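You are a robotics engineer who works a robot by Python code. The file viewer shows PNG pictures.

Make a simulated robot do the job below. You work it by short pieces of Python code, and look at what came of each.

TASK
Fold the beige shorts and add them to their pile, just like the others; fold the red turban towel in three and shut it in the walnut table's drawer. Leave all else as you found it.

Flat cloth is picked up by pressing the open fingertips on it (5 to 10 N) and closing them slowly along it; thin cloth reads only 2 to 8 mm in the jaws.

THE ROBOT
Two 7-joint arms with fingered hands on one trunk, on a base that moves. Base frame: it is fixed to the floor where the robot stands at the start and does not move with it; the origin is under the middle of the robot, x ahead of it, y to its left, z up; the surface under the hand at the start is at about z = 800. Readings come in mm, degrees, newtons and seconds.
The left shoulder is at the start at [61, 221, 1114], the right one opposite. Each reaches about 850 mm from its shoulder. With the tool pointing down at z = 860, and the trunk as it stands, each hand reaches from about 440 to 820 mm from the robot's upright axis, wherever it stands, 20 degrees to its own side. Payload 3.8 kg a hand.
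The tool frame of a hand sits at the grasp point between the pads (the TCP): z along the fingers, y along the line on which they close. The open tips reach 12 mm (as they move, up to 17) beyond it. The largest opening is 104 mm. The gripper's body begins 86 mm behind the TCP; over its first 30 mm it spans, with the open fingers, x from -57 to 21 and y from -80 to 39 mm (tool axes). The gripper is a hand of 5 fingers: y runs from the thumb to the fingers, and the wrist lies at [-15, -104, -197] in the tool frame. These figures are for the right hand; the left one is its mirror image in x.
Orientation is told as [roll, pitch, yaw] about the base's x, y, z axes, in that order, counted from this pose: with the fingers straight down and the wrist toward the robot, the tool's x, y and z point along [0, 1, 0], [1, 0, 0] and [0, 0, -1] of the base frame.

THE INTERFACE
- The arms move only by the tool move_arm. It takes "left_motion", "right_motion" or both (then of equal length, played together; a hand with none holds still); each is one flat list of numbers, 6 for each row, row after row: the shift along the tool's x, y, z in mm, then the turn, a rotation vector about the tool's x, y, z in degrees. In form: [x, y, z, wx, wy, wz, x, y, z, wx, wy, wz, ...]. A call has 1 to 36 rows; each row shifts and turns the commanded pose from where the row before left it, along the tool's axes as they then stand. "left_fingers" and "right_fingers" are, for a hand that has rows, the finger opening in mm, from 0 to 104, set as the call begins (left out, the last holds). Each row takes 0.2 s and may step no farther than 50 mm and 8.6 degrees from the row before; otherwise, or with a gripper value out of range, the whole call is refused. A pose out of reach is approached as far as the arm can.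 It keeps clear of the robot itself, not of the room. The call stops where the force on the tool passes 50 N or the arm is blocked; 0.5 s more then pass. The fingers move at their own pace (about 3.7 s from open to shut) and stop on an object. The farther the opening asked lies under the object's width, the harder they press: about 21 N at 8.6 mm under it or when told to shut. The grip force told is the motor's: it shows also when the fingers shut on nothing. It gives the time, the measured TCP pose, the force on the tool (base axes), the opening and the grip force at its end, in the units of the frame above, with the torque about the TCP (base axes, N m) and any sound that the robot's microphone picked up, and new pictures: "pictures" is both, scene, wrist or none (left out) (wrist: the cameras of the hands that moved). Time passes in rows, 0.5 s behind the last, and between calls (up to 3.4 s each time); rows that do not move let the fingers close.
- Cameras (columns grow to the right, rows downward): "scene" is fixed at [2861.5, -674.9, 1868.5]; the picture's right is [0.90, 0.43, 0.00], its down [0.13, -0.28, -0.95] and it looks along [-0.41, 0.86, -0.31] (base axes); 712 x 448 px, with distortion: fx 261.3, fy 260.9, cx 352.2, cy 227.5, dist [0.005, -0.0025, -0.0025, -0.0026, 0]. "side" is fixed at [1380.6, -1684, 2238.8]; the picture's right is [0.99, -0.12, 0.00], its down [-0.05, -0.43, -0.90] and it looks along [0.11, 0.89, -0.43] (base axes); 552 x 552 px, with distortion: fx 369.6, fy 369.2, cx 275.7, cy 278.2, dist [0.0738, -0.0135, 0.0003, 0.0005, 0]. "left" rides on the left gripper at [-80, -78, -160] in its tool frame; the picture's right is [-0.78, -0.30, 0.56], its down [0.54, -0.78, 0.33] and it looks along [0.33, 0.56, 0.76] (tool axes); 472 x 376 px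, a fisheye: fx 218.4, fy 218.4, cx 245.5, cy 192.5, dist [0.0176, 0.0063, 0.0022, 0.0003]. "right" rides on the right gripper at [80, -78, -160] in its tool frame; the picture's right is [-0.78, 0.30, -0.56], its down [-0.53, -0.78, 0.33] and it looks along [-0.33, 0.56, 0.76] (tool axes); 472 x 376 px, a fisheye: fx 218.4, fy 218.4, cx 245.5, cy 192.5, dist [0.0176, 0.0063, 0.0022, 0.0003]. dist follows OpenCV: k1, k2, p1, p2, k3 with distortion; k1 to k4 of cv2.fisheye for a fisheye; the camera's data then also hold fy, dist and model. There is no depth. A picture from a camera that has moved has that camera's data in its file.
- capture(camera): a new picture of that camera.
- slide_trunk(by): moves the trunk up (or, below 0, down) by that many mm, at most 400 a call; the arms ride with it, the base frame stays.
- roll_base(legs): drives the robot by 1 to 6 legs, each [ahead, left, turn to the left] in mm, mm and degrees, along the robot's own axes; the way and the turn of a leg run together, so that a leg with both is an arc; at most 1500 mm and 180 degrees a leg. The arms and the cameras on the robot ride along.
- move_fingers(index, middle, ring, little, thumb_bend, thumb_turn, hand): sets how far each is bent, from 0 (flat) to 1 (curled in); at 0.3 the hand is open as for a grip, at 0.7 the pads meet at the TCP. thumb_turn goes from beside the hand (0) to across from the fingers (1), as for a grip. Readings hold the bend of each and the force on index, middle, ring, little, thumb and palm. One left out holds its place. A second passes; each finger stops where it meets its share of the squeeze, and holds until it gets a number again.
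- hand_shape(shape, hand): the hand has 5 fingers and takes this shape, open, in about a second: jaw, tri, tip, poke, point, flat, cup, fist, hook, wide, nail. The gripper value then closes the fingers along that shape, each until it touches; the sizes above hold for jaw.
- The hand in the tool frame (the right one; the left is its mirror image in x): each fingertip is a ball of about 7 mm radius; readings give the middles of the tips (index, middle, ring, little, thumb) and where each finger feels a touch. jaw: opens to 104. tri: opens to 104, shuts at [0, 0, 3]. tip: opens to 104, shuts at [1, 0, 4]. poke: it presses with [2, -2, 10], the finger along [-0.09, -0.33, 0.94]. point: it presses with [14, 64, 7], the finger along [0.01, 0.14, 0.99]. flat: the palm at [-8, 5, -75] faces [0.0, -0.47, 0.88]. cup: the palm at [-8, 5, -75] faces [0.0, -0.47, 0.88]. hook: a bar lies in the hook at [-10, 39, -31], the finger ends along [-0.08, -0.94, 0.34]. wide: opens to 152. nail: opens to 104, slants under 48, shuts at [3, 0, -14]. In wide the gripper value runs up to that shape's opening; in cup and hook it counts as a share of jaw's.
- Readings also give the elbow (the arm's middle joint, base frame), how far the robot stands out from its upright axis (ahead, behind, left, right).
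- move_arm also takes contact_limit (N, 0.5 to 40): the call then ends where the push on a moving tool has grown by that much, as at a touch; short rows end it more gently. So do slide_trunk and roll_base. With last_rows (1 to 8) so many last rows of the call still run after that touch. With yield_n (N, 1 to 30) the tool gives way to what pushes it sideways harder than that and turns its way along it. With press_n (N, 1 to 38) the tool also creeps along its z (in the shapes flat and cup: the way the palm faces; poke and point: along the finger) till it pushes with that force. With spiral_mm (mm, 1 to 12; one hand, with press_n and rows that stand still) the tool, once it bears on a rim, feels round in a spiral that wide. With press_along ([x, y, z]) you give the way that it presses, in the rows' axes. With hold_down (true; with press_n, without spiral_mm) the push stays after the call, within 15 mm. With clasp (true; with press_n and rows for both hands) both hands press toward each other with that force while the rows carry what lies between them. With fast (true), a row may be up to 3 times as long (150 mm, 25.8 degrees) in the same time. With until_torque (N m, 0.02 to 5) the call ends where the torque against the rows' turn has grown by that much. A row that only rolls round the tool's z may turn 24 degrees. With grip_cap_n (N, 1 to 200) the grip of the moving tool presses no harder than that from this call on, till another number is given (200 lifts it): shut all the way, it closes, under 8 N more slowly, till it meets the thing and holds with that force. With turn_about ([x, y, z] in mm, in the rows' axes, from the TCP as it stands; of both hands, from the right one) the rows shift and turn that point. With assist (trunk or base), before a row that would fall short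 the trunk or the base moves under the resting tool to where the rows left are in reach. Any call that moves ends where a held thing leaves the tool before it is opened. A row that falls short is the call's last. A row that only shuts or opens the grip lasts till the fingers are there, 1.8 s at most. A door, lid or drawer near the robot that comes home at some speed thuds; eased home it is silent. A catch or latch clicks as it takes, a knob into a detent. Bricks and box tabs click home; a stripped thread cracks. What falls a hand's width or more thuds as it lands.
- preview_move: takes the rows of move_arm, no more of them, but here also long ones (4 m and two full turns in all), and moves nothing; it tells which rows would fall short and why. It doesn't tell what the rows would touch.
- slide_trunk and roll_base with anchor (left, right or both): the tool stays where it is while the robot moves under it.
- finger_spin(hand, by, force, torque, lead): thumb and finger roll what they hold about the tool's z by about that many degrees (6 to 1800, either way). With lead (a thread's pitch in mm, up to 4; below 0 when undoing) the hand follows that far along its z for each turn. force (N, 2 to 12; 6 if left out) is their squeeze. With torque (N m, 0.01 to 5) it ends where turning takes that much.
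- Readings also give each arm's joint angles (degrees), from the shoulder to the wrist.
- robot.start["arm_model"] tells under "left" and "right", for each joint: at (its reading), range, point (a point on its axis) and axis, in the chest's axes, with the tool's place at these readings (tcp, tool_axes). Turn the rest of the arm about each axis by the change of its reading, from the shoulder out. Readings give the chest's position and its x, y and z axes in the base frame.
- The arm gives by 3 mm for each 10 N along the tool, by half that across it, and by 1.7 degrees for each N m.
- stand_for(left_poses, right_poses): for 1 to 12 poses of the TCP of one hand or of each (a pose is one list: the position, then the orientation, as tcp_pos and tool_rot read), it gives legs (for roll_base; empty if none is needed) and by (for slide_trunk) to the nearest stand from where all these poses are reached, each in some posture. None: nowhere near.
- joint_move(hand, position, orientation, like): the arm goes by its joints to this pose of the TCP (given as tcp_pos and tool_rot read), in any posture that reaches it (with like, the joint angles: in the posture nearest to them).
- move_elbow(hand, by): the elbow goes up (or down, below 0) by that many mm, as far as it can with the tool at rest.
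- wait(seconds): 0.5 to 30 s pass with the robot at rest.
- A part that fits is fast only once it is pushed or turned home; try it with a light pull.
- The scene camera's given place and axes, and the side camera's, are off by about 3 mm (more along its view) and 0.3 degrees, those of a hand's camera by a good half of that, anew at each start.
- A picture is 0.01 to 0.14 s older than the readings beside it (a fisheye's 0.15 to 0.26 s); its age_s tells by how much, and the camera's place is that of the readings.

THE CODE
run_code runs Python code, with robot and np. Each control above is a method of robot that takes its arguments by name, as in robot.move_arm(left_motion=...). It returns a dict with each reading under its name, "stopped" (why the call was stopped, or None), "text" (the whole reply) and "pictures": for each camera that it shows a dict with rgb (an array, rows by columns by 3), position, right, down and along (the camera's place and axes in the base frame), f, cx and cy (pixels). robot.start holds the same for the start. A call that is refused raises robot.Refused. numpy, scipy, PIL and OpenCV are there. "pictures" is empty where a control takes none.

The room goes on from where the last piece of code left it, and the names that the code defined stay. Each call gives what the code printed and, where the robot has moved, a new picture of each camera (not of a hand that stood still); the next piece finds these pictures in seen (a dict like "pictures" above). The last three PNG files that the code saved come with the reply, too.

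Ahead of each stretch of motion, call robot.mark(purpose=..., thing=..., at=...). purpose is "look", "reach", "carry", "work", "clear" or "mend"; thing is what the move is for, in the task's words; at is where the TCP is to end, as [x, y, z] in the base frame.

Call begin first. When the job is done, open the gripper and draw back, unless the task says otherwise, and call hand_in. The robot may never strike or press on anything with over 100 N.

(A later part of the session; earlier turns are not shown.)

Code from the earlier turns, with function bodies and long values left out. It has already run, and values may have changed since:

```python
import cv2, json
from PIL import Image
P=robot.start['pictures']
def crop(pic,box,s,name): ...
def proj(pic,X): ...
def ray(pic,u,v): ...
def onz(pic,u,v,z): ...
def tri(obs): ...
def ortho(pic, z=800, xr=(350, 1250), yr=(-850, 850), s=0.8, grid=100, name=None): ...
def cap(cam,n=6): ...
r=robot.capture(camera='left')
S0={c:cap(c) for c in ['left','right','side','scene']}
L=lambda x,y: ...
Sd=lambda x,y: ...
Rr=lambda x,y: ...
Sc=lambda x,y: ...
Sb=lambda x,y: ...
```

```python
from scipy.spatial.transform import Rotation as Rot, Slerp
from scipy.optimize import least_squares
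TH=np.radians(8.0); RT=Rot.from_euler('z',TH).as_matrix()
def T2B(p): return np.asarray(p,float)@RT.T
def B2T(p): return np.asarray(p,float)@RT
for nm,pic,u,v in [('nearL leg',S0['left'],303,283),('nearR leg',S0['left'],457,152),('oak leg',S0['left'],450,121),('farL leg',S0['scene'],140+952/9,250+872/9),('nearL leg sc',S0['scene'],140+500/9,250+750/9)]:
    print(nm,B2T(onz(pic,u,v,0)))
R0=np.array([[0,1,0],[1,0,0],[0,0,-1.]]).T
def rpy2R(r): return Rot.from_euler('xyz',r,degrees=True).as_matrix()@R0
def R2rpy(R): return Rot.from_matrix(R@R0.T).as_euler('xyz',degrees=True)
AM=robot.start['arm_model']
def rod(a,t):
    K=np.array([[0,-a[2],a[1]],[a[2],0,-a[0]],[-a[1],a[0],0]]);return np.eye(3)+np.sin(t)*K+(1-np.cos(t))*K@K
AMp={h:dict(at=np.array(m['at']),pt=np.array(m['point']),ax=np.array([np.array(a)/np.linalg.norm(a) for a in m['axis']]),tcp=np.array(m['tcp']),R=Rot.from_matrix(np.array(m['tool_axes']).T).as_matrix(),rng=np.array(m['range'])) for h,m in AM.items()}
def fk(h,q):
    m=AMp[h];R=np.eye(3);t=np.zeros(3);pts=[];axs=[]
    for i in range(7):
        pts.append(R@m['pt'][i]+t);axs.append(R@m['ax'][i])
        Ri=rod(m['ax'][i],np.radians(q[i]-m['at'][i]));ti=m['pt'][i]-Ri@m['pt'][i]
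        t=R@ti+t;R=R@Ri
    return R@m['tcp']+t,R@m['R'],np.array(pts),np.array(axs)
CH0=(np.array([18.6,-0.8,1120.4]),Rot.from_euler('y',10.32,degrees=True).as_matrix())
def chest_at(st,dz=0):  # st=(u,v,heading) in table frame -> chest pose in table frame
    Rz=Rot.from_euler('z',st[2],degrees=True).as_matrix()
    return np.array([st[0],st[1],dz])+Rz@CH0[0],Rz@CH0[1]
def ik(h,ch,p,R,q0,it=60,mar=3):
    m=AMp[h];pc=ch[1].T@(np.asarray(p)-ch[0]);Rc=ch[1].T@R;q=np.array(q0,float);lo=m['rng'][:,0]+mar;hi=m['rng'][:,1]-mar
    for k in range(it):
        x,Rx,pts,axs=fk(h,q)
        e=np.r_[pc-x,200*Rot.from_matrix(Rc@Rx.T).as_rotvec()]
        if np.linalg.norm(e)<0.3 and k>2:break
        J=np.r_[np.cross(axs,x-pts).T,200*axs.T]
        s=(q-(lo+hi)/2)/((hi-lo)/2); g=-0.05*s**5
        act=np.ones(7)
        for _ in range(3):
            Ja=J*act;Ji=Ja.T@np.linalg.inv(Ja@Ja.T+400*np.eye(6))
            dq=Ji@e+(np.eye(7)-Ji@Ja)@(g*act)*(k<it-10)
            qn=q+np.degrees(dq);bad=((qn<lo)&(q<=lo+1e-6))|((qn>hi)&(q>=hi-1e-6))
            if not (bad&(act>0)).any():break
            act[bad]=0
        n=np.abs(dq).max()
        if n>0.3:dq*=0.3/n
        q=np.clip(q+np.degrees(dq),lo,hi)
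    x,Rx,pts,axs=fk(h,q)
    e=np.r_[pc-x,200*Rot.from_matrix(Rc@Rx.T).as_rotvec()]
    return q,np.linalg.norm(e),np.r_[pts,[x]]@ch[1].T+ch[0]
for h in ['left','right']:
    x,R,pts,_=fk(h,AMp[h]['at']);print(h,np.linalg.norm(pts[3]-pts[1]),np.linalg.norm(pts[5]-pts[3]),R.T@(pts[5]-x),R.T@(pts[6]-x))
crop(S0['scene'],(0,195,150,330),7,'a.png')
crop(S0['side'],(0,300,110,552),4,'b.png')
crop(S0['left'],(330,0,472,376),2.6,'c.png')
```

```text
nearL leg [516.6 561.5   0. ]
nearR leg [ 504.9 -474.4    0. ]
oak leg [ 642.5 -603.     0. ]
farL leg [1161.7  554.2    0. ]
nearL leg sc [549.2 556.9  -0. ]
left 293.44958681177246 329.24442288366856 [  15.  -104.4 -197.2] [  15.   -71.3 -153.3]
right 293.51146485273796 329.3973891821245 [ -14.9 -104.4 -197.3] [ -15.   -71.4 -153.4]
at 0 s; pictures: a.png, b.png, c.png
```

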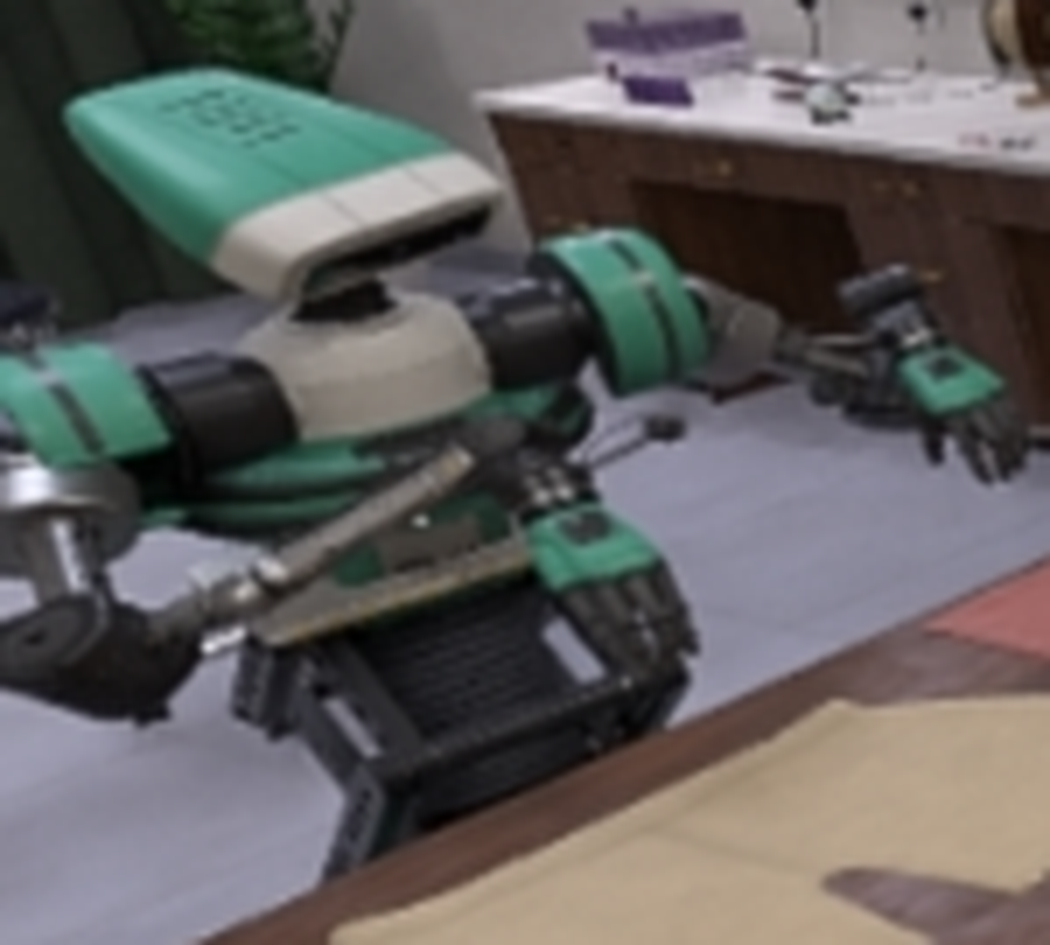

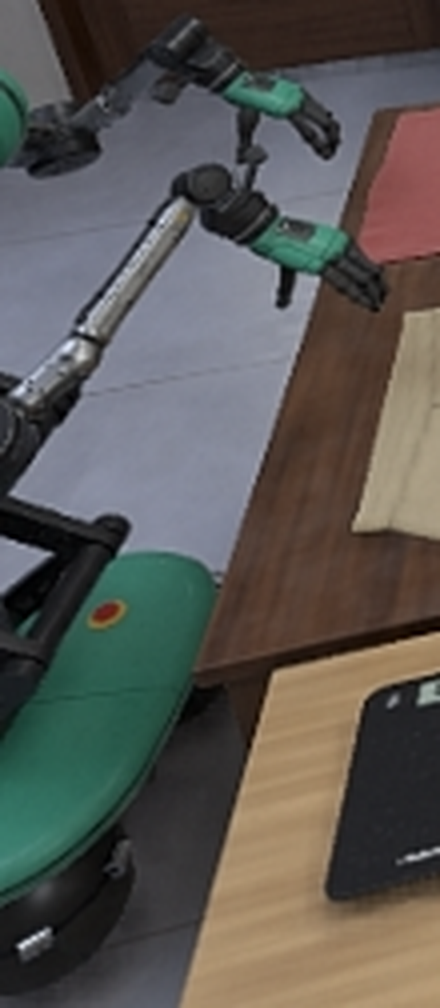

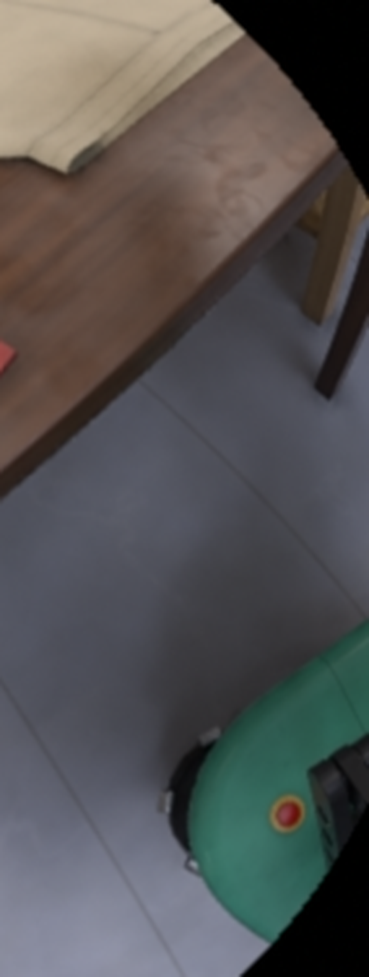

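```python
sc=lambda x,y:(S0['scene'],x/7-.5,195+y/7-.5)
print('knee L',tri([sc(678,690),(S0['side'],28.2,430.7)]))
def sym(a,b):
    f=lambda X:np.r_[proj(a[0],[X[0],-X[1],X[2]])-a[1:],proj(b[0],[X[0],X[1],X[2]])-b[1:]]
    s=least_squares(f,[50,150,700]);return s.x,s.fun
print('knee',sym(sc(375,795),sc(680,690)))
print('shoulder caps',sym(sc(100,400),sc(650,310)))
for w in (130,150,170):
    p=S0['scene'];r=ray(*sc(265,640));print('plate R corner if y=',-w,p['position']+r*(-w-p['position'][1])/r[1])
    r=ray(*sc(375,795));print('knee R if y=',-w,p['position']+r*(-w-p['position'][1])/r[1])
print('estop',tri([(S0['left'],330+288/2.6-.5,813/2.6-.5),(S0['side'],105/4-.5,300+613/4-.5)]))
for z in (100,200,300):
    print(z,onz(S0['left'],330+163/2.6,800/2.6,z),onz(S0['left'],330+207/2.6,733/2.6,z),onz(S0['side'],133/4,300+880/4,z),onz(S0['side'],60/4,300+990/4,z))
```

```text
knee L (array([212.3,  55.1, 637. ]), [array([-5.2, 10. ]), array([ -0.5, -15.2])])
knee (array([141. , 125.8, 676.9]), array([ 0.3,  0.7, -0.3, -0.8]))
shoulder caps (array([ 180.1,  197.6, 1156.6]), array([ 0.6,  2.4, -0.7, -2.9]))
plate R corner if y= -130 [  20.  -130.   841.2]
knee R if y= -130 [ 162.6 -130.   692.3]
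plate R corner if y= -150 [ 124.3 -150.   878.9]
knee R if y= -150 [ 261.7 -150.   735.5]
plate R corner if y= -170 [ 228.6 -170.   916.6]
knee R if y= -170 [ 360.7 -170.   778.7]
estop (array([ 77.6, 140.6, 269.4]), [array([0.7, 0.6]), array([ 0.6, -0.1])])
100 [149.5 282.6 100. ] [209.6 176.  100. ] [ 213.1 -170.9  100. ] [ 186.5 -303.5  100. ]
200 [166.5 280.9 200. ] [220.5 185.1 200. ] [ 267.7 -241.6  200. ] [ 242.3 -368.1  200. ]
300 [183.6 279.1 300. ] [231.4 194.2 300. ] [ 322.3 -312.4  300. ] [ 298.1 -432.6  300. ]
at 0 s; pictures: none, as the robot has not moved
```

```python
p=S0['side']
for w in (100,130,160):
    r=ray(p,28.2,430.7);print(w,p['position']+r*(w-p['position'][1])/r[1])
ZT=795.
def ori(yaw,pitch=0,roll=0):  # yaw about vertical, then pitch about hand's lateral axis (pitch>0: fingers point back toward the wrist side)
    return Rot.from_euler('z',yaw,degrees=True).as_matrix()@Rot.from_euler('y',pitch,degrees=True).as_matrix()@Rot.from_euler('x',roll,degrees=True).as_matrix()@R0
def segd(a,b,c,d):
    t=np.linspace(0,1,10)[:,None];A=a+(b-a)*t;B=c+(d-c)*t
    return np.linalg.norm(A[:,None]-B[None],axis=2).min()
def armd(PL,PR):
    sl=[(PL[1],PL[3]),(PL[3],PL[5]),(PL[5],PL[7])];sr=[(PR[1],PR[3]),(PR[3],PR[5]),(PR[5],PR[7])]
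    return min(segd(*a,*b) for a in sl for b in sr)
QN={'left':[50,30,0,90,20,-70,0],'right':[50,30,0,90,20,-70,0]}
def evalpath(st,paths,dz=0,verbose=False,q0=None):
    ch=chest_at(st,dz);out={};worst=0
    for h,ps in paths.items():
        q=AMp[h]['at'] if q0 is None else q0[h];out[h]=[]
        for i,(p,R) in enumerate(ps):
            q,e,pts=ik(h,ch,p,R,q,it=60 if i==0 else 30)
            out[h].append((q,e,pts));worst=max(worst,e)
            if verbose:print(h,i,np.round(p),'q',np.round(q),'e %.1f'%e,'elbow',np.round(pts[3]))
    dm=min(armd(a[2],b[2]) for a,b in zip(out['left'],out['right'])) if len(out)==2 else 999
    ez=min(o[2][3][2] for h in out for o in out[h])
    return worst,dm,ez,out
def foldpath(u,r,yaw,p0,p1,n=5,vc=-182):
    o=[]
    for s in np.linspace(0,1,n):
        o.append((np.array([u,vc-r+2*r*s,ZT+12+0.9*r*(1-abs(2*s-1))]),ori(yaw,p0+(p1-p0)*s)))
    return o
import time,itertools
t=time.time();res=[]
for U,V,H in itertools.product([280,340,400],[-150,-50,50],[-60,-45,-30,-15]):
    for yl,yr in [(-90,-90),(-70,-60)]:
        w,dm,ez,_=evalpath((U,V,H),{'left':foldpath(1055,295,yl,0,-30),'right':foldpath(655,175,yr,0,-30)})
        res.append((round(w,1),round(dm),round(ez),U,V,H,yl,yr))
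res.sort();print(time.time()-t)
for r in res[:25]:print(r)
```

```text
100 [157.1 100.  482. ]
130 [136.5 130.  452.5]
160 [116.  160.  422.9]
4.137188673019409
(np.float64(54.2), 120, 855, 340, 50, -60, -70, -60)
(np.float64(56.1), 110, 849, 340, -50, -45, -70, -60)
(np.float64(64.8), 95, 860, 400, -150, -60, -70, -60)
(np.float64(74.9), 88, 873, 400, -50, -60, -70, -60)
(np.float64(75.8), 87, 848, 340, -50, -60, -70, -60)
(np.float64(77.4), 133, 929, 400, 50, -60, -70, -60)
(np.float64(78.4), 85, 849, 340, -150, -60, -70, -60)
(np.float64(80.7), 129, 859, 280, -50, -45, -70, -60)
(np.float64(84.1), 105, 863, 280, -50, -60, -70, -60)
(np.float64(86.2), 126, 854, 280, 50, -60, -70, -60)
(np.float64(93.3), 82, 860, 400, -150, -30, -70, -60)
(np.float64(94.0), 71, 849, 340, -150, -30, -70, -60)
(np.float64(94.9), 144, 1007, 400, -50, -15, -70, -60)
(np.float64(99.4), 122, 936, 340, -50, -30, -70, -60)
(np.float64(103.5), 144, 934, 340, 50, -45, -70, -60)
(np.float64(104.2), 150, 852, 280, 50, -60, -90, -90)
(np.float64(104.3), 133, 996, 400, 50, -45, -90, -90)
(np.float64(111.3), 108, 1032, 400, -50, -15, -90, -90)
(np.float64(112.0), 164, 978, 340, 50, -45, -90, -90)
(np.float64(113.1), 186, 975, 400, 50, -30, -70, -60)
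(np.float64(113.9), 123, 961, 400, -50, -30, -70, -60)
(np.float64(114.7), 71, 857, 280, -150, -30, -70, -60)
(np.float64(114.7), 87, 850, 340, -150, -45, -70, -60)
(np.float64(115.2), 88, 883, 400, -50, -60, -90, -90)
(np.float64(117.6), 88, 862, 400, -150, -45, -70, -60)
at 0 s; pictures: none, as the robot has not moved
```

```python
print(evalpath((340,-50,-45),{'left':foldpath(1055,295,-70,0,-30),'right':foldpath(655,175,-60,0,-30)},verbose=True)[:3])
print(evalpath((340,-50,-15),{'left':foldpath(1055,295,-20,0,0),'right':foldpath(655,175,-20,0,0)},verbose=True)[:3])
print(evalpath((320,-100,0),{'right':foldpath(1055,295,0,0,0),'left':foldpath(655,175,-45,0,0)},verbose=True)[:3])
def pose(pT,RTl): return list(T2B(pT))+list(R2rpy(RT@RTl))
lp=[pose(*a) for a in foldpath(1055,295,-45,0,-20,3)];rp=[pose(*a) for a in foldpath(655,175,-45,0,-20,3)]
print(robot.stand_for(left_poses=lp,right_poses=rp))
```

```text
left 0 [1055. -477.  807.] q [ 81.  13. -48.  25.  61. -46. -24.] e 41.0 elbow [ 764. -102. 1034.]
left 1 [1055. -330.  940.] q [ 75.  42. -40.  64.  70. -65. -17.] e 0.3 elbow [ 818.   38. 1034.]
left 2 [1055. -182. 1072.] q [ 69.  66. -26.  82.  88. -73. -19.] e 0.0 elbow [ 810.  160. 1068.]
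left 3 [1055.  -34.  940.] q [ 51. 104. -57.  90. 159. -37. -73.] e 0.3 elbow [ 728.  282. 1159.]
left 4 [1055.  113.  807.] q [ 146.  115. -143.   65.  150.  -61.  -96.] e 0.0 elbow [ 689.  298. 1021.]
right 0 [ 655. -357.  807.] q [  55.   19.  -69.  115.   12. -108.   84.] e 0.2 elbow [ 321. -444.  918.]
right 1 [ 655. -270.  886.] q [  98.    6.  -97.  119.   48. -112.  123.] e 0.1 elbow [ 429. -457. 1099.]
right 2 [ 655. -182.  964.] q [ 124.  -13.  -95.  113.   73. -111.  137.] e 0.2 elbow [ 473. -360. 1221.]
right 3 [655. -94. 886.] q [ 107.  -20. -101.  113.   56. -112.  141.] e 56.1 elbow [ 500. -344. 1139.]
right 4 [655.  -7. 807.] q [  12.  -20. -100.   88.  -66. -112.   85.] e 44.8 elbow [ 316. -160.  849.]
(np.float64(56.123899887935615), np.float64(109.76843137435631), np.float64(849.0207935100145))
left 0 [1055. -477.  807.] q [ 86. -20. -90.  20.  45. -34.  57.] e 123.4 elbow [ 667.  -42. 1049.]
left 1 [1055. -330.  940.] q [101. -20. -82.   5.  65. -54.  28.] e 48.2 elbow [ 675.  -44. 1119.]
left 2 [1055. -182. 1072.] q [115. -11. -67.   5.  64. -73.  11.] e 13.5 elbow [ 692.   -1. 1196.]
left 3 [1055.  -34.  940.] q [103.   3. -63.   5.  67. -72.  -5.] e 65.1 elbow [ 732.   61. 1142.]
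left 4 [1055.  113.  807.] q [ 89.  19. -54.   5.  74. -63. -28.] e 71.5 elbow [ 743.  147. 1074.]
right 0 [ 655. -357.  807.] q [ 32.  73. -45. 141.  31. -76.  70.] e 15.4 elbow [ 324. -558. 1022.]
right 1 [ 655. -270.  886.] q [  59.   47.  -56.  141.   39. -110.   76.] e 33.6 elbow [ 456. -513.  980.]
right 2 [ 655. -182.  964.] q [ 108.   34.  -84.  141.   69. -105.  107.] e 10.6 elbow [ 548. -481. 1151.]
right 3 [655. -94. 886.] q [ 103.   14.  -98.  134.   57. -104.  123.] e 0.1 elbow [ 608. -395. 1123.]
right 4 [655.  -7. 807.] q [  95.   -6. -107.  116.   50. -102.  129.] e 0.1 elbow [ 629. -296. 1081.]
(np.float64(123.42557279093153), np.float64(163.9488328194955), np.float64(979.9584060039572))
right 0 [1055. -477.  807.] q [ 75.  31. -44.  37.  54. -53.  -3.] e 0.2 elbow [ 624. -453. 1021.]
right 1 [1055. -330.  940.] q [ 83.  26. -49.  57.  45. -73.  20.] e 0.1 elbow [ 644. -430. 1053.]
right 2 [1055. -182. 1072.] q [103.   4. -51.  37.  42. -81.  25.] e 0.2 elbow [ 669. -317. 1146.]
right 3 [1055.  -34.  940.] q [ 99. -20. -60.  12.  40. -61.  35.] e 8.4 elbow [ 644. -198. 1122.]
right 4 [1055.  113.  807.] q [ 87. -20. -90.  26.  45. -44.  63.] e 77.9 elbow [ 634. -194. 1051.]
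left 0 [ 655. -357.  807.] q [ 48. -11. -74.  96.  13. -84.  38.] e 0.1 elbow [558.  37. 897.]
left 1 [ 655. -270.  886.] q [ 51.  -1. -65. 117.  21. -99.  36.] e 0.1 elbow [577.  89. 901.]
left 2 [ 655. -182.  964.] q [  56.    6.  -51.  132.   35. -112.   35.] e 0.1 elbow [600. 128. 922.]
left 3 [655. -94. 886.] q [ 45.  32. -49. 141.  40. -95.  30.] e 9.0 elbow [541. 257. 911.]
left 4 [655.  -7. 807.] q [ 26.  58. -41. 141.  45. -67.  19.] e 16.0 elbow [447. 357. 954.]
(np.float64(77.94017422255585), np.float64(153.2293181222571), np.float64(897.1544644029542))
{'stopped': None, 'text': 'legs: None\nby: None', 'legs': None, 'by': None, 'pictures': {}}
at 0 s; pictures: scene, side
```

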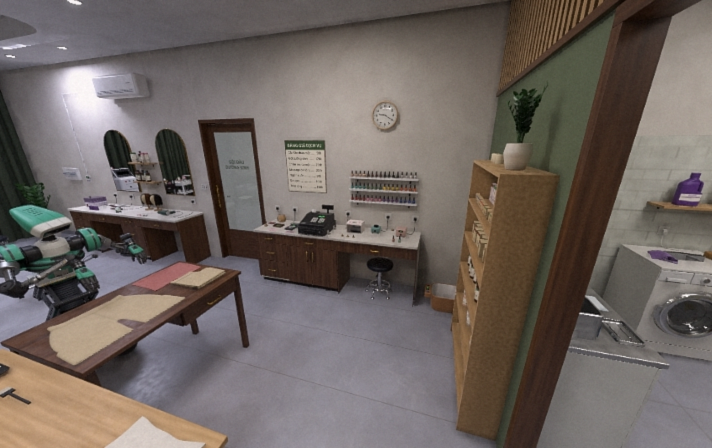

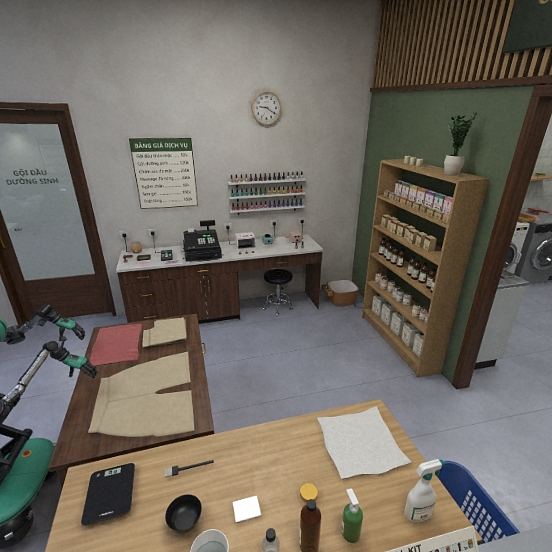

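```python
def corners_u(st,fr=150,w=140):
    c,s=np.cos(np.radians(st[2])),np.sin(np.radians(st[2]));return max(st[0]+fr*c+w*s,st[0]+fr*c-w*s)
def legclear(st,legs=((505,-474),(520,560),(1165,555),(1165,-474))):
    Rz=Rot.from_euler('z',st[2],degrees=True).as_matrix()[:2,:2];o=[]
    for l in legs:
        d=Rz.T@(np.array(l)-st[:2]);o.append(np.hypot(max(d[0]-130,-230-d[0],0),max(abs(d[1])-195,0))-100-25)
    return min(o)
def optim(paths,W,st0,q0=None,dz=0,umax=490,fixst=False,nfev=60):
    hs=list(paths);n=len(paths[hs[0]]);ch=chest_at(st0,dz);x0=list(st0)
    for h in hs:
        q=np.array(q0[h] if q0 else QN[h],float)
        for p,R in paths[h]:
            q,_,_=ik(h,ch,p,R,q,mar=10);x0+=list(q)
    lo=[-2000,-2000,-400];hi=[2500,2500,400]
    for h in hs: lo+=list(AMp[h]['rng'][:,0]+7)*n;hi+=list(AMp[h]['rng'][:,1]-7)*n
    for k in range(len(hs)*n): lo[3+7*k+3]=25
    def f(x,full=False):
        st=st0 if fixst else x[:3];ch=chest_at(st,dz);Q=x[3:].reshape(len(hs),n,7);r=[];PP=[];info=[]
        for a,h in enumerate(hs):
            pp=[]
            for i,(p,R) in enumerate(paths[h]):
                t,Rx,pts,_=fk(h,Q[a,i]);pts=np.r_[pts,[t]]@ch[1].T+ch[0];Rx=ch[1]@Rx;pp.append(pts)
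                e=np.degrees(Rot.from_matrix(R.T@Rx).as_rotvec())
                r+=list(pts[-1]-p)+list(e*W[i])+[max(0,900-pts[3][2])*.3]
                if i:r+=list((Q[a,i]-Q[a,i-1])*0.03)
                info.append((h,i,np.round(pts[-1]-p),np.round(e),np.round(Q[a,i]),round(pts[3][2])))
            PP.append(pp)
        if len(hs)==2: r+=[max(0,170-armd(a,b))*.5 for a,b in zip(*PP)]
        r+=[max(0,corners_u(st)-umax) if umax else 0,max(0,30-legclear(np.array(st)))]
        return info if full else np.array(r)
    s=least_squares(f,np.clip(x0,np.array(lo)+.01,np.array(hi)-.01),bounds=(lo,hi),max_nfev=nfev)
    return s.cost,s.x[:3],f(s.x,True)
W=[np.array([1,.6,.3]),np.array([.15,.15,.2]),np.array([.1,.15,.15]),np.array([.15,.15,.2]),np.array([.3,.4,.3])]
for nm,paths,st0 in [('Lhem a,a',{'left':foldpath(1050,295,-90,0,-30),'right':foldpath(660,175,-90,0,-30)},(330,-50,-50)),
    ('Lhem a,b',{'left':foldpath(1050,295,-90,0,-30),'right':foldpath(660,175,70,0,20)},(330,-50,-20)),
    ('Rhem b,a',{'right':foldpath(1050,295,90,0,20),'left':foldpath(660,175,-90,0,-30)},(330,-150,10)),
    ('Rhem a,a',{'right':foldpath(1050,295,-90,0,-30),'left':foldpath(660,175,-90,0,-30)},(330,-150,10))]:
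    t=time.time();c,st,info=optim(paths,W,st0,nfev=40);print(nm,round(c),st,time.time()-t)
    for i in info:print('  ',*i)
```

```text
Lhem a,a 194 [338.   48.7 -84.2] 7.0849738121032715
   left 0 [-1.  0. -0.] [-1.  4. -8.] [ 67.  48.  -8.  25.  54. -58. -45.] 1029
   left 1 [-0. -0. -0.] [ 8. -9.  3.] [ 44.  70.   7.  49.  81. -89. -45.] 1051
   left 2 [ 0. -0. -0.] [ 23. -13.   7.] [  53.   96.  -14.   47.  106. -107.  -48.] 1150
   left 3 [ 0. -0. -0.] [ 32. -30.   8.] [  53.  102.  -75.   31.  153. -108.  -79.] 1144
   left 4 [1. 1. 0.] [-1. -1.  1.] [ -50.   47.   71.   26.  141. -101. -111.] 1017
   right 0 [-1. -0.  0.] [ -0.   9. -17.] [ 77. -16. -89.  74.  30. -77.  86.] 1006
   right 1 [-0. -0. -0.] [ 7. 20. -7.] [ 82. -16. -88.  94.  30. -91. 109.] 1028
   right 2 [-0. -0. -0.] [ 30.  29. -13.] [ 77. -16. -75. 104.  41. -93. 103.] 1014
   right 3 [-0. -0. -0.] [-11.  33.  -9.] [ -28.  -16.  -82.   99. -102.  -50.   84.] 898
   right 4 [-1. -0. -0.] [ -3.  21. -19.] [ -28.  -16.  -87.   83. -105.  -62.   81.] 899
Lhem a,b 140 [ 289.  -105.9  -50.4] 7.313055038452148
   left 0 [-2.  1.  0.] [ -4.  12. -21.] [ 88.  27. -87.  25.  99. -36. -31.] 1057
   left 1 [0. 0. 0.] [ 2. -4.  1.] [ 96.  44. -67.  25. 110. -78. -62.] 1106
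   left 2 [-0.  0.  0.] [-1. -8.  5.] [ 104.   59.  -53.   27.  109. -100.  -67.] 1142
   left 3 [0. 0. 1.] [-0. -7.  2.] [ 63.  76. -34.  29. 129. -99. -87.] 1080
   left 4 [ 0. -0.  1.] [16.  7. -5.] [   8.   80.  -14.   25.  153.  -83. -111.] 1056
   right 0 [-0. -0.  0.] [ 0. -0.  1.] [ 70.   8. -69.  77.  88. -78. -59.] 975
   right 1 [-0. -0.  0.] [-1. -1.  1.] [ 77.   1. -71.  88.  85. -80. -40.] 1009
   right 2 [-0. -0.  0.] [-5. -2.  1.] [ 88. -10. -71.  89.  88. -81. -25.] 1062
   right 3 [-0.  0.  0.] [-12.  -4.   2.] [ 85. -16. -85.  90.  80. -65. -18.] 1042
   right 4 [-1. -1. -0.] [-33.  -5.   8.] [ 58. -16. -89.  90.  55. -51. -16.] 929
Rhem b,a 141 [ 291.5 -195.1   31.8] 6.427994251251221
   right 0 [-1.  0.  0.] [ 1. -6. 12.] [ 62.  56.  -6.  25.  73. -87. -96.] 1033
   right 1 [ 0.  0. -0.] [-0.  1. -0.] [  87.   45.  -25.   28.   68. -102.  -81.] 1090
   right 2 [-0. -0. -0.] [-4. -4.  2.] [107.  31. -41.  25.  70. -99. -65.] 1164
   right 3 [-0. -0. -0.] [ -5. -11.   4.] [ 97.  19. -60.  25.  78. -75. -58.] 1112
   right 4 [-2. -1.  0.] [-29. -20.  24.] [ 84.  10. -77.  25.  81. -26. -35.] 1037
   left 0 [-1.  1. -0.] [ -5.   5. -11.] [ 71. -16. -90.  84.  67. -53. -16.] 980
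   left 1 [-0.  0. -0.] [-0.  1. -1.] [ 71.  -6. -73.  91.  83. -70. -34.] 979
   left 2 [ 0.  0. -0.] [-1.  0.  0.] [ 70.   5. -58.  98.  96. -78. -40.] 980
   left 3 [ 0. -0. -0.] [-0. -0.  0.] [ 59.  17. -54.  95. 102. -80. -60.] 937
   left 4 [-0. -0.  0.] [ 0.  0. -0.] [ 51.  22. -49.  80. 109. -86. -82.] 915
Rhem a,a 358 [328.  -47.8   6.7] 7.116712331771851
   right 0 [-1. -0.  0.] [  0.   6. -14.] [ 83.  40. -75.  42.  40. -75.  94.] 1048
   right 1 [-0.  0. -0.] [14.  1. -1.] [  90.    8.  -12.   25.  -18. -103.   86.] 1092
   right 2 [0. 0. 0.] [ 14.   8. -17.] [ 105.   -1.  -41.   25.    4. -108.   85.] 1157
   right 3 [-0.  0.  0.] [17. 27. -9.] [ 93. -12. -70.  28.  18. -98. 123.] 1089
   right 4 [-2. -2.  1.] [ 47.  42. -26.] [ 82. -16. -81.  25.  27. -60. 129.] 1035
   left 0 [-0.  2. -0.] [-7.  0. -4.] [ 73. -16. -89.  77.  63. -49.  -1.] 989
   left 1 [-0.  0. -0.] [-20.  -6.   1.] [ 51.   3. -63. 101.  71. -56. -25.] 900
   left 2 [-0.  0. -0.] [-12.  -3.   4.] [ 49.   9. -47. 116.  76. -72. -24.] 900
   left 3 [-0.  0.  0.] [-2. -3.  2.] [ 42.  30. -47. 122.  86. -64. -37.] 900
   left 4 [-0.  0.  0.] [ 0. -1.  1.] [ 25.  44. -38. 118. 101. -60. -65.] 903
at 0 s; pictures: none, as the robot has not moved
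```

```python
def draw(pic,box,s,name,pts=(),lines=(),gamma=1.0):
    im=np.array(Image.fromarray(pic['rgb']).crop(box).resize((int((box[2]-box[0])*s),int((box[3]-box[1])*s)),Image.LANCZOS))
    if gamma!=1: im=(255*(im/255.)**gamma).astype(np.uint8)
    im=np.ascontiguousarray(im)
    f=lambda X:(proj(pic,np.array(X,float))+.5-box[:2])*s
    for X in pts:
        q=f(X)
        if np.isfinite(q).all(): cv2.circle(im,tuple(int(a) for a in q),4,(255,255,0),1)
    cols=[(255,0,0),(0,255,0),(0,128,255),(255,0,255),(0,255,255)]
    for k,l in enumerate(lines):
        l=np.array(l,float);d=np.concatenate([np.linspace(a,b,12) for a,b in zip(l[:-1],l[1:])]);q=f(d);q=q[np.isfinite(q).all(1)]
        cv2.polylines(im,[q.astype(np.int32)],False,cols[k%5],1)
    Image.fromarray(im).save(name)
st=robot.start
pts=[st['left_tcp_pos'],st['right_tcp_pos'],st['left_elbow'],st['right_elbow'],[61,221,1114],[61,-221,1114],st['chest position']]
lines=[[[140,-130,680],[140,130,680]],[[136,-130,452],[136,130,452]],[[0,-100,620],[0,100,620]]]
draw(S0['scene'],(0,195,150,360),6,'a.png',pts,lines,0.6)
draw(S0['side'],(0,360,90,552),5.5,'b.png',pts,lines,0.6)
```

```text
at 0 s; pictures: a.png, b.png
```

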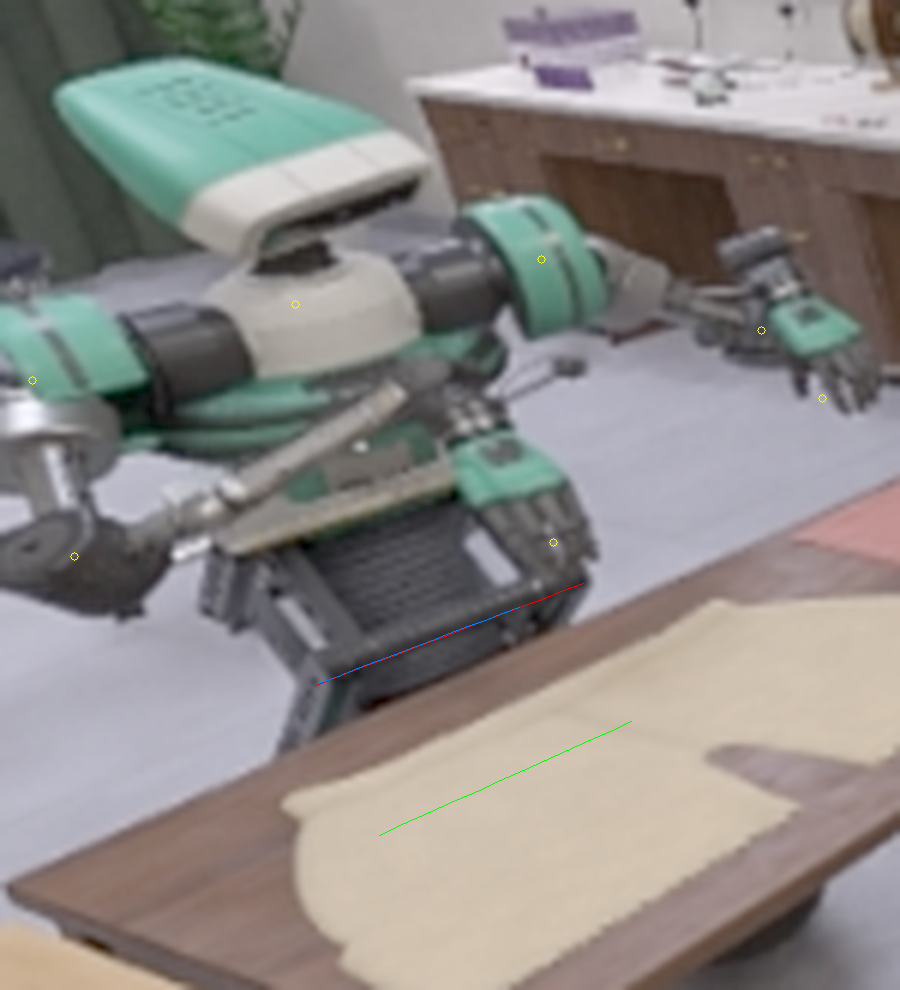

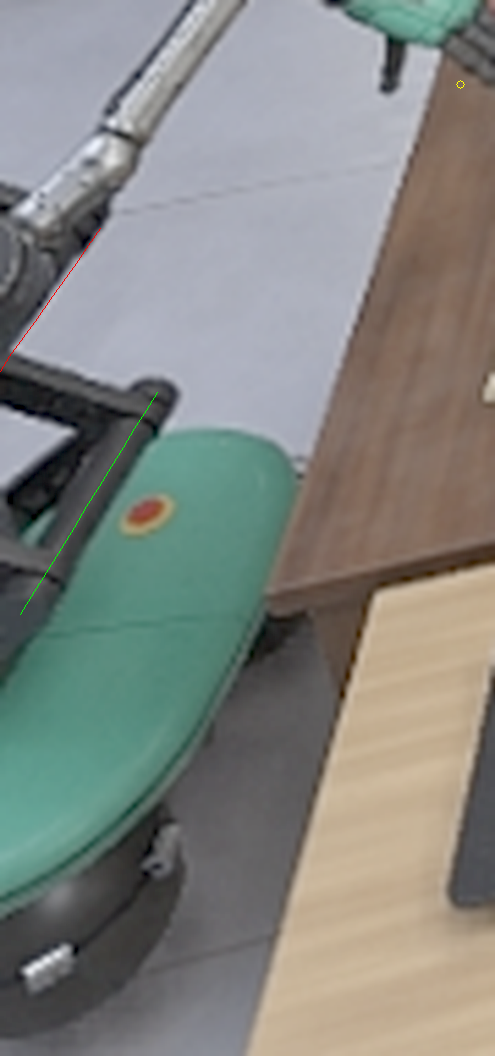

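```python
def picT(pic):
    p=dict(pic)
    for k in ('position','right','down','along'): p[k]=B2T(pic[k])
    return p
def orthoT(pic,z=800,ur=(450,1250),vr=(-600,680),s=1.0,grid=100,name=None): return ortho(picT(pic),z,ur,vr,s,grid,name)
orthoT(S0['side'],800,name='a.png');orthoT(S0['scene'],800,name='b.png');orthoT(S0['right'],800,name='c.png');
def fp(u,r,yaw,p0,p1,n=5):
    return foldpath(u,r,yaw,p0,p1,n)
for st0 in [(305,-110,-45),(305,-110,-50),(305,-80,-50),(310,-130,-40)]:
    c,_,info=optim({'left':fp(1050,268,-90,0,-20),'right':fp(655,160,80,0,0)},W,st0,fixst=True,umax=None,nfev=25);print(st0,round(c),legclear(np.array(st0)),corners_u(st0,60,140))
    for i in info:print('  ',*i)
```

```text
(305, -110, -45) 39 143.80822458921278 446.4213562373095
   left 0 [-1.  1.  0.] [ -3.   9. -18.] [ 76.  14. -16.  25.  40. -53. -43.] 1024
   left 1 [-0.  0. -0.] [ 0. -0. -0.] [ 75.  30.  -6.  44.  55. -88. -57.] 1031
   left 2 [-0.  0. -0.] [-2.  0.  1.] [  74.   43.    7.   56.   65. -106.  -56.] 1048
   left 3 [ 0.  0. -0.] [ 0. -3.  1.] [  50.   52.   24.   52.   74. -107.  -73.] 1000
   left 4 [-0. -0.  0.] [ 3.  3. -2.] [  39.   60.   31.   25.   77. -100. -103.] 1010
   right 0 [-0. -0. -0.] [0. 0. 0.] [ 62.  12. -60.  86.  84. -87. -63.] 947
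   right 1 [ 0. -0. -0.] [ 0.  0. -0.] [ 68.   6. -62.  93.  85. -88. -47.] 968
   right 2 [ 0. -0. -0.] [-1. -0. -0.] [ 76.  -4. -64.  95.  87. -87. -34.] 1006
   right 3 [ 0. -0. -0.] [-0.  0. -0.] [ 74. -10. -77.  92.  82. -75. -30.] 992
   right 4 [-0. -0. -0.] [-5. -1.  2.] [ 68. -16. -89.  86.  76. -59. -28.] 970
(305, -110, -50) 27 152.39769923261588 450.8134786178492
   left 0 [-1.  0.  0.] [ -1.   6. -12.] [ 76.  20. -11.  25.  43. -59. -50.] 1025
   left 1 [-0.  0. -0.] [ 0. -1.  0.] [ 69.  36.  -0.  50.  57. -92. -56.] 1015
   left 2 [-0.  0. -0.] [-2.  1.  0.] [  67.   49.   14.   61.   67. -108.  -54.] 1035
   left 3 [ 0.  0. -0.] [ 0. -3.  1.] [  38.   56.   35.   55.   76. -108.  -73.] 993
   left 4 [-0. -0.  0.] [ 3.  2. -2.] [  27.   63.   44.   25.   77. -101. -104.] 1010
   right 0 [-0. -0. -0.] [0. 0. 0.] [ 64.   5. -62.  80.  83. -88. -66.] 950
   right 1 [-0. -0. -0.] [ 0.  0. -0.] [ 69.  -1. -64.  88.  85. -89. -50.] 972
   right 2 [ 0. -0. -0.] [-1. -0. -0.] [ 77.  -9. -65.  90.  88. -87. -37.] 1012
   right 3 [-0. -0. -0.] [-1. -1.  0.] [ 74. -15. -78.  89.  83. -74. -33.] 997
   right 4 [-0. -0. -0.] [-11.  -4.   4.] [ 64. -16. -90.  87.  75. -54. -31.] 954
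(305, -80, -50) 39 175.3790325261852 450.8134786178492
   left 0 [-1.  1.  0.] [ -3.   9. -17.] [ 76.  17. -11.  25.  36. -53. -42.] 1023
   left 1 [-0.  0. -0.] [ 0. -0. -0.] [ 72.  32.  -1.  46.  53. -89. -56.] 1024
   left 2 [-0.  0. -0.] [-2.  0.  0.] [  70.   45.   13.   60.   62. -107.  -54.] 1037
   left 3 [ 0.  0. -0.] [ 0. -3.  1.] [  42.   52.   34.   57.   72. -108.  -71.] 985
   left 4 [-0. -0. -0.] [ 1.  1. -1.] [  31.   61.   43.   27.   75. -102. -102.] 1003
   right 0 [-0. -0. -0.] [0. 0. 0.] [ 67.   7. -63.  77.  87. -88. -70.] 964
   right 1 [-0. -0. -0.] [ 0.  0. -0.] [ 71.   3. -64.  86.  89. -88. -54.] 983
   right 2 [ 0. -0. -0.] [-1. -0. -0.] [ 78.  -5. -65.  90.  91. -87. -40.] 1018
   right 3 [ 0. -0. -0.] [-0. -0. -0.] [ 75. -11. -77.  89.  86. -75. -36.] 1000
   right 4 [-0. -0. -0.] [-5. -2.  2.] [ 69. -16. -89.  85.  80. -59. -34.] 974
(310, -130, -40) 43 115.49760414037024 445.9529319432542
   left 0 [-1.  1.  0.] [ -3.  10. -18.] [ 77.  11. -22.  25.  42. -51. -42.] 1024
   left 1 [ 0. -0.  0.] [ 0.  0. -1.] [ 78.  27. -12.  41.  59. -87. -58.] 1038
   left 2 [ 0.  0. -0.] [-2.  0.  1.] [  78.   41.   -1.   53.   68. -104.  -57.] 1058
   left 3 [0. 0. 0.] [ 0. -3.  1.] [  56.   52.   13.   49.   78. -105.  -75.] 1010
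   left 4 [-0. -0.  0.] [ 4.  4. -3.] [  46.   59.   19.   25.   81.  -97. -103.] 1013
   right 0 [-0. -0.  0.] [0. 0. 0.] [ 55.  15. -53.  94.  78. -90. -58.] 920
   right 1 [-0. -0. -0.] [ 0.  0. -0.] [ 61.   7. -56. 100.  78. -92. -42.] 939
   right 2 [ 0. -0. -0.] [-1. -0. -0.] [ 69.  -3. -58. 100.  80. -91. -29.] 977
   right 3 [ 0. -0. -0.] [ 0.  0. -0.] [ 68.  -9. -73.  95.  74. -79. -26.] 969
   right 4 [-0. -0. -0.] [-2. -1.  1.] [ 67. -16. -87.  86.  71. -62. -23.] 964
at 0 s; pictures: a.png, b.png, c.png
```

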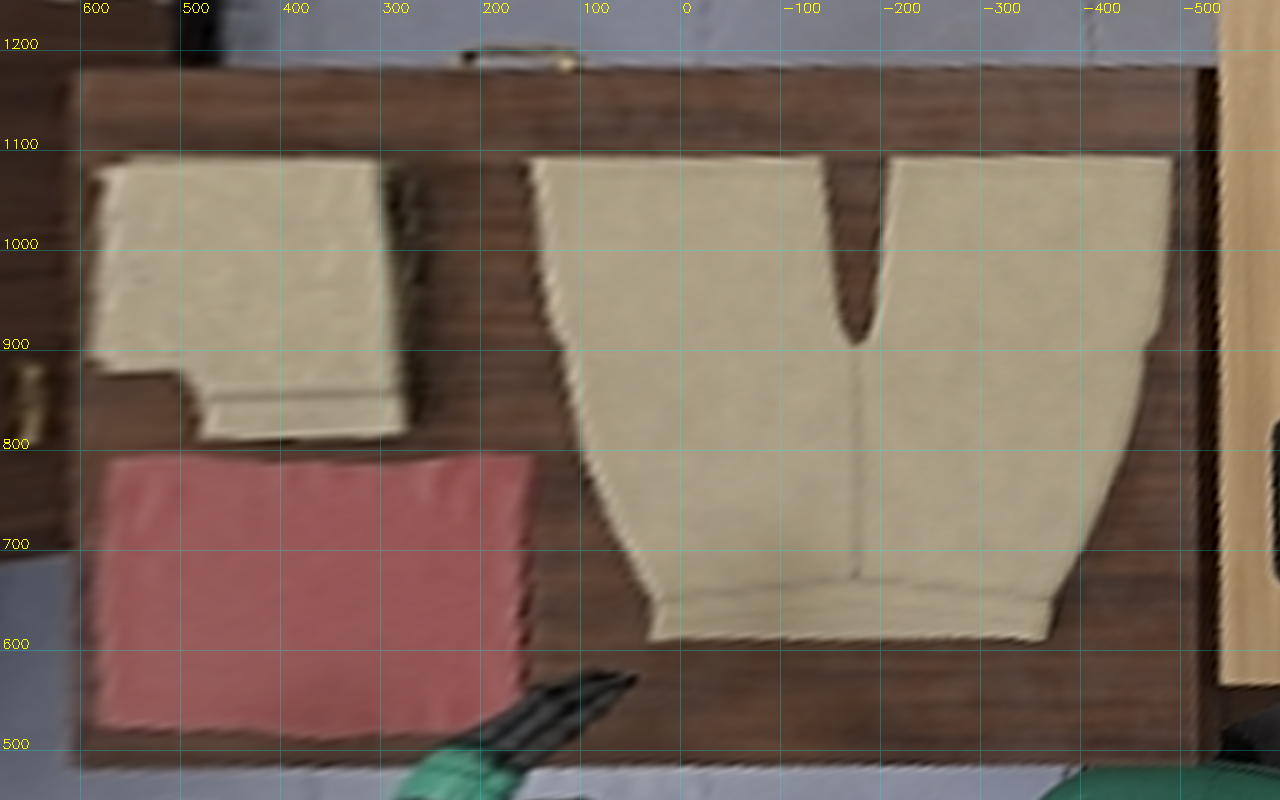

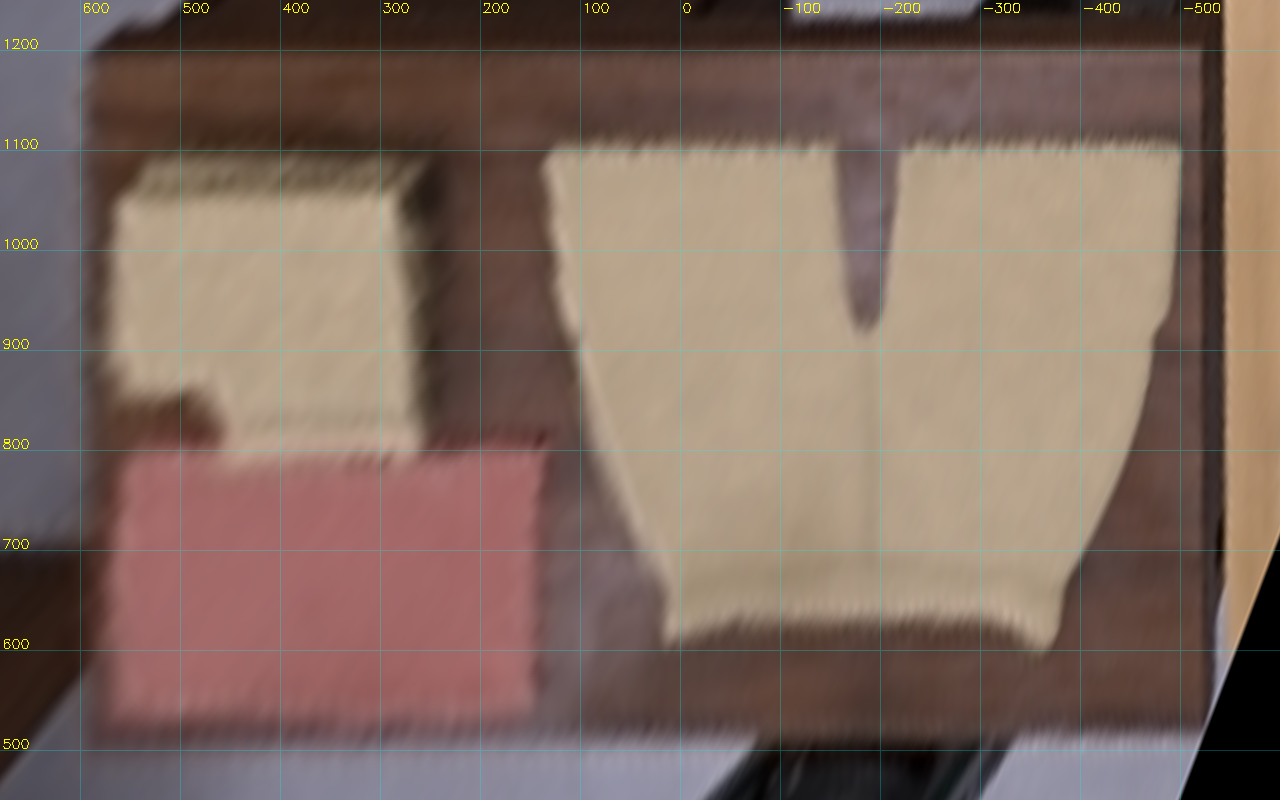

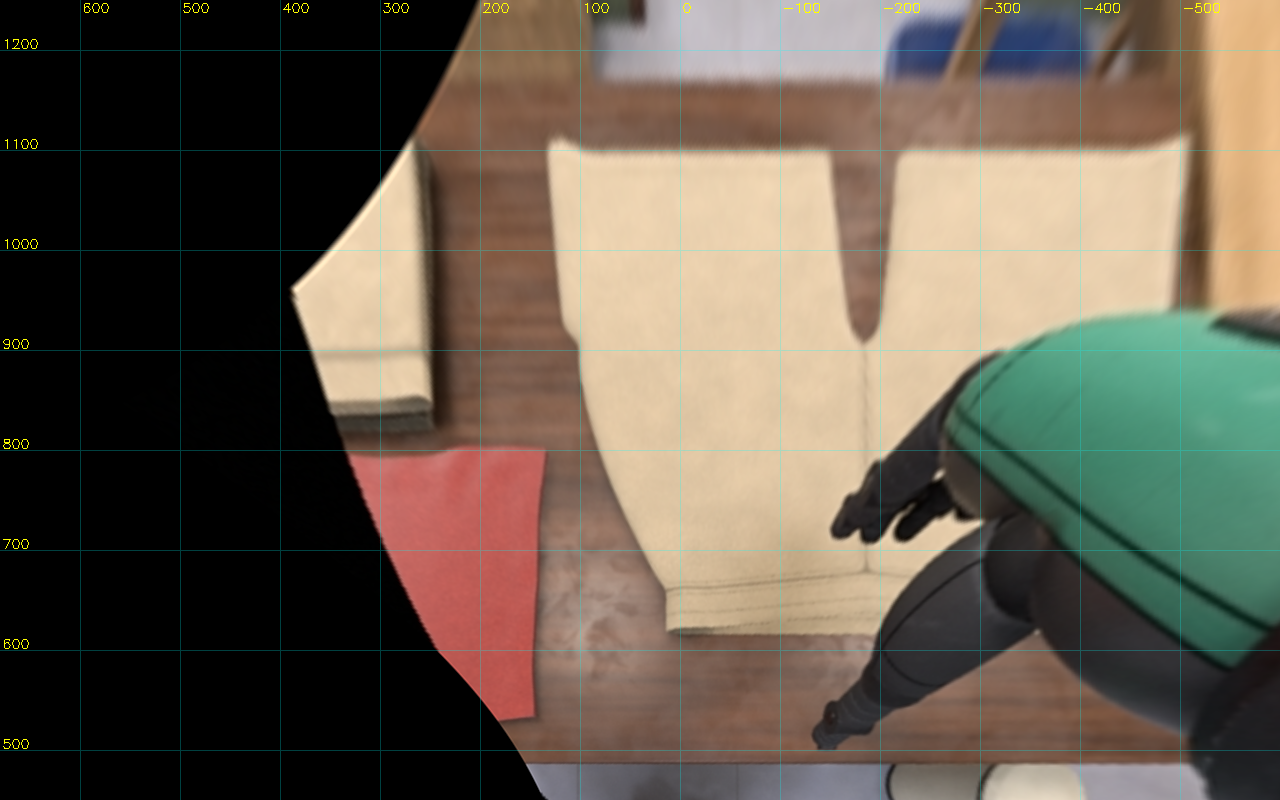

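```python
last=robot.start
def show(r,hands=('left','right')):
    print('t',r['time'],'stopped:',r['stopped'],'| robot',stT(r))
    for h in hands:
        if h+'_tcp_pos' in r:
            p,R=tcpT(h,r)
            print(h,'pT',p,'rpyT',R2rpy(R),'F',r[h+'_ft_force'],'w',r[h+'_grip_width'],'g',r[h+'_grasp_force'],'ff',r[h+'_finger forces'],'q',r[h+'_joint angles'],'elb',B2T(r[h+'_elbow']))
    ex=[l for l in r['text'].split('\n') if not any(l.startswith(k) for k in ('left_','right_','time','trunk','robot x','stands','chest'))]
    if ex:print('\n'.join(ex))
def tcpT(h,r=None):
    r=r or last;return B2T(r[h+'_tcp_pos']),RT.T@rpy2R(r[h+'_tool_rot'])
def stT(r=None):
    r=r or last;x,y,a=r['robot x, y, heading'];p=B2T([x,y,0]);return np.array([p[0],p[1],a-8.0])
def leg(a,b):
    th=np.radians(b[2]-a[2]);d=rod([0,0,1],-np.radians(a[2])-th/2)[:2,:2]@(np.array(b[:2],float)-a[:2])
    if abs(th)>1e-6:d=d*(th/2)/np.sin(th/2)
    return [float(d[0]),float(d[1]),float(np.degrees(th))]
tg=np.array([245,-100,-50.])
lg=leg(stT(),tg);print(stT(),lg)
robot.mark(purpose='reach',thing='beige shorts',at=list(T2B([1050,-450,810])))
last=robot.roll_base(legs=[lg]);show(last)
s=cap('side',3);draw(s,(0,310,200,552),4,'a.png',gamma=0.7)
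s=cap('scene',3);draw(s,(0,195,200,400),5,'b.png',gamma=0.7)
```

```text
[ 3.8  0.6 -7.9] [265.66413260447786, 29.393636531560965, -42.1]
t 3.0 stopped: None | robot [238.5 -98.4 -49.7]
left pT [ 758.3 -176.9  920.4] rpyT [  0.2   0.5 -49.8] F [0.1, -0.1, 0.0] w 103.7 g 0.0 ff [0.1, 0.0, 0.0, 0.0, 0.0, 0.0] q [-3.5, 45.8, 32.4, 140.5, 53.1, -94.9, 18.3] elb [603.5 155.4 921.1]
right pT [ 602.2 -546.9  929.3] rpyT [ -0.2   0.3 -49.9] F [0.0, 0.2, -0.3] w 103.7 g 0.0 ff [0.0, 0.0, 0.0, 0.0, 0.1, 0.0] q [72.1, 17.5, -54.8, 97.4, 30.4, -97.8, 54.9] elb [ 228.7 -528.9  993. ]
at 3 s; pictures: scene, right, left, side, a.png, b.png
```

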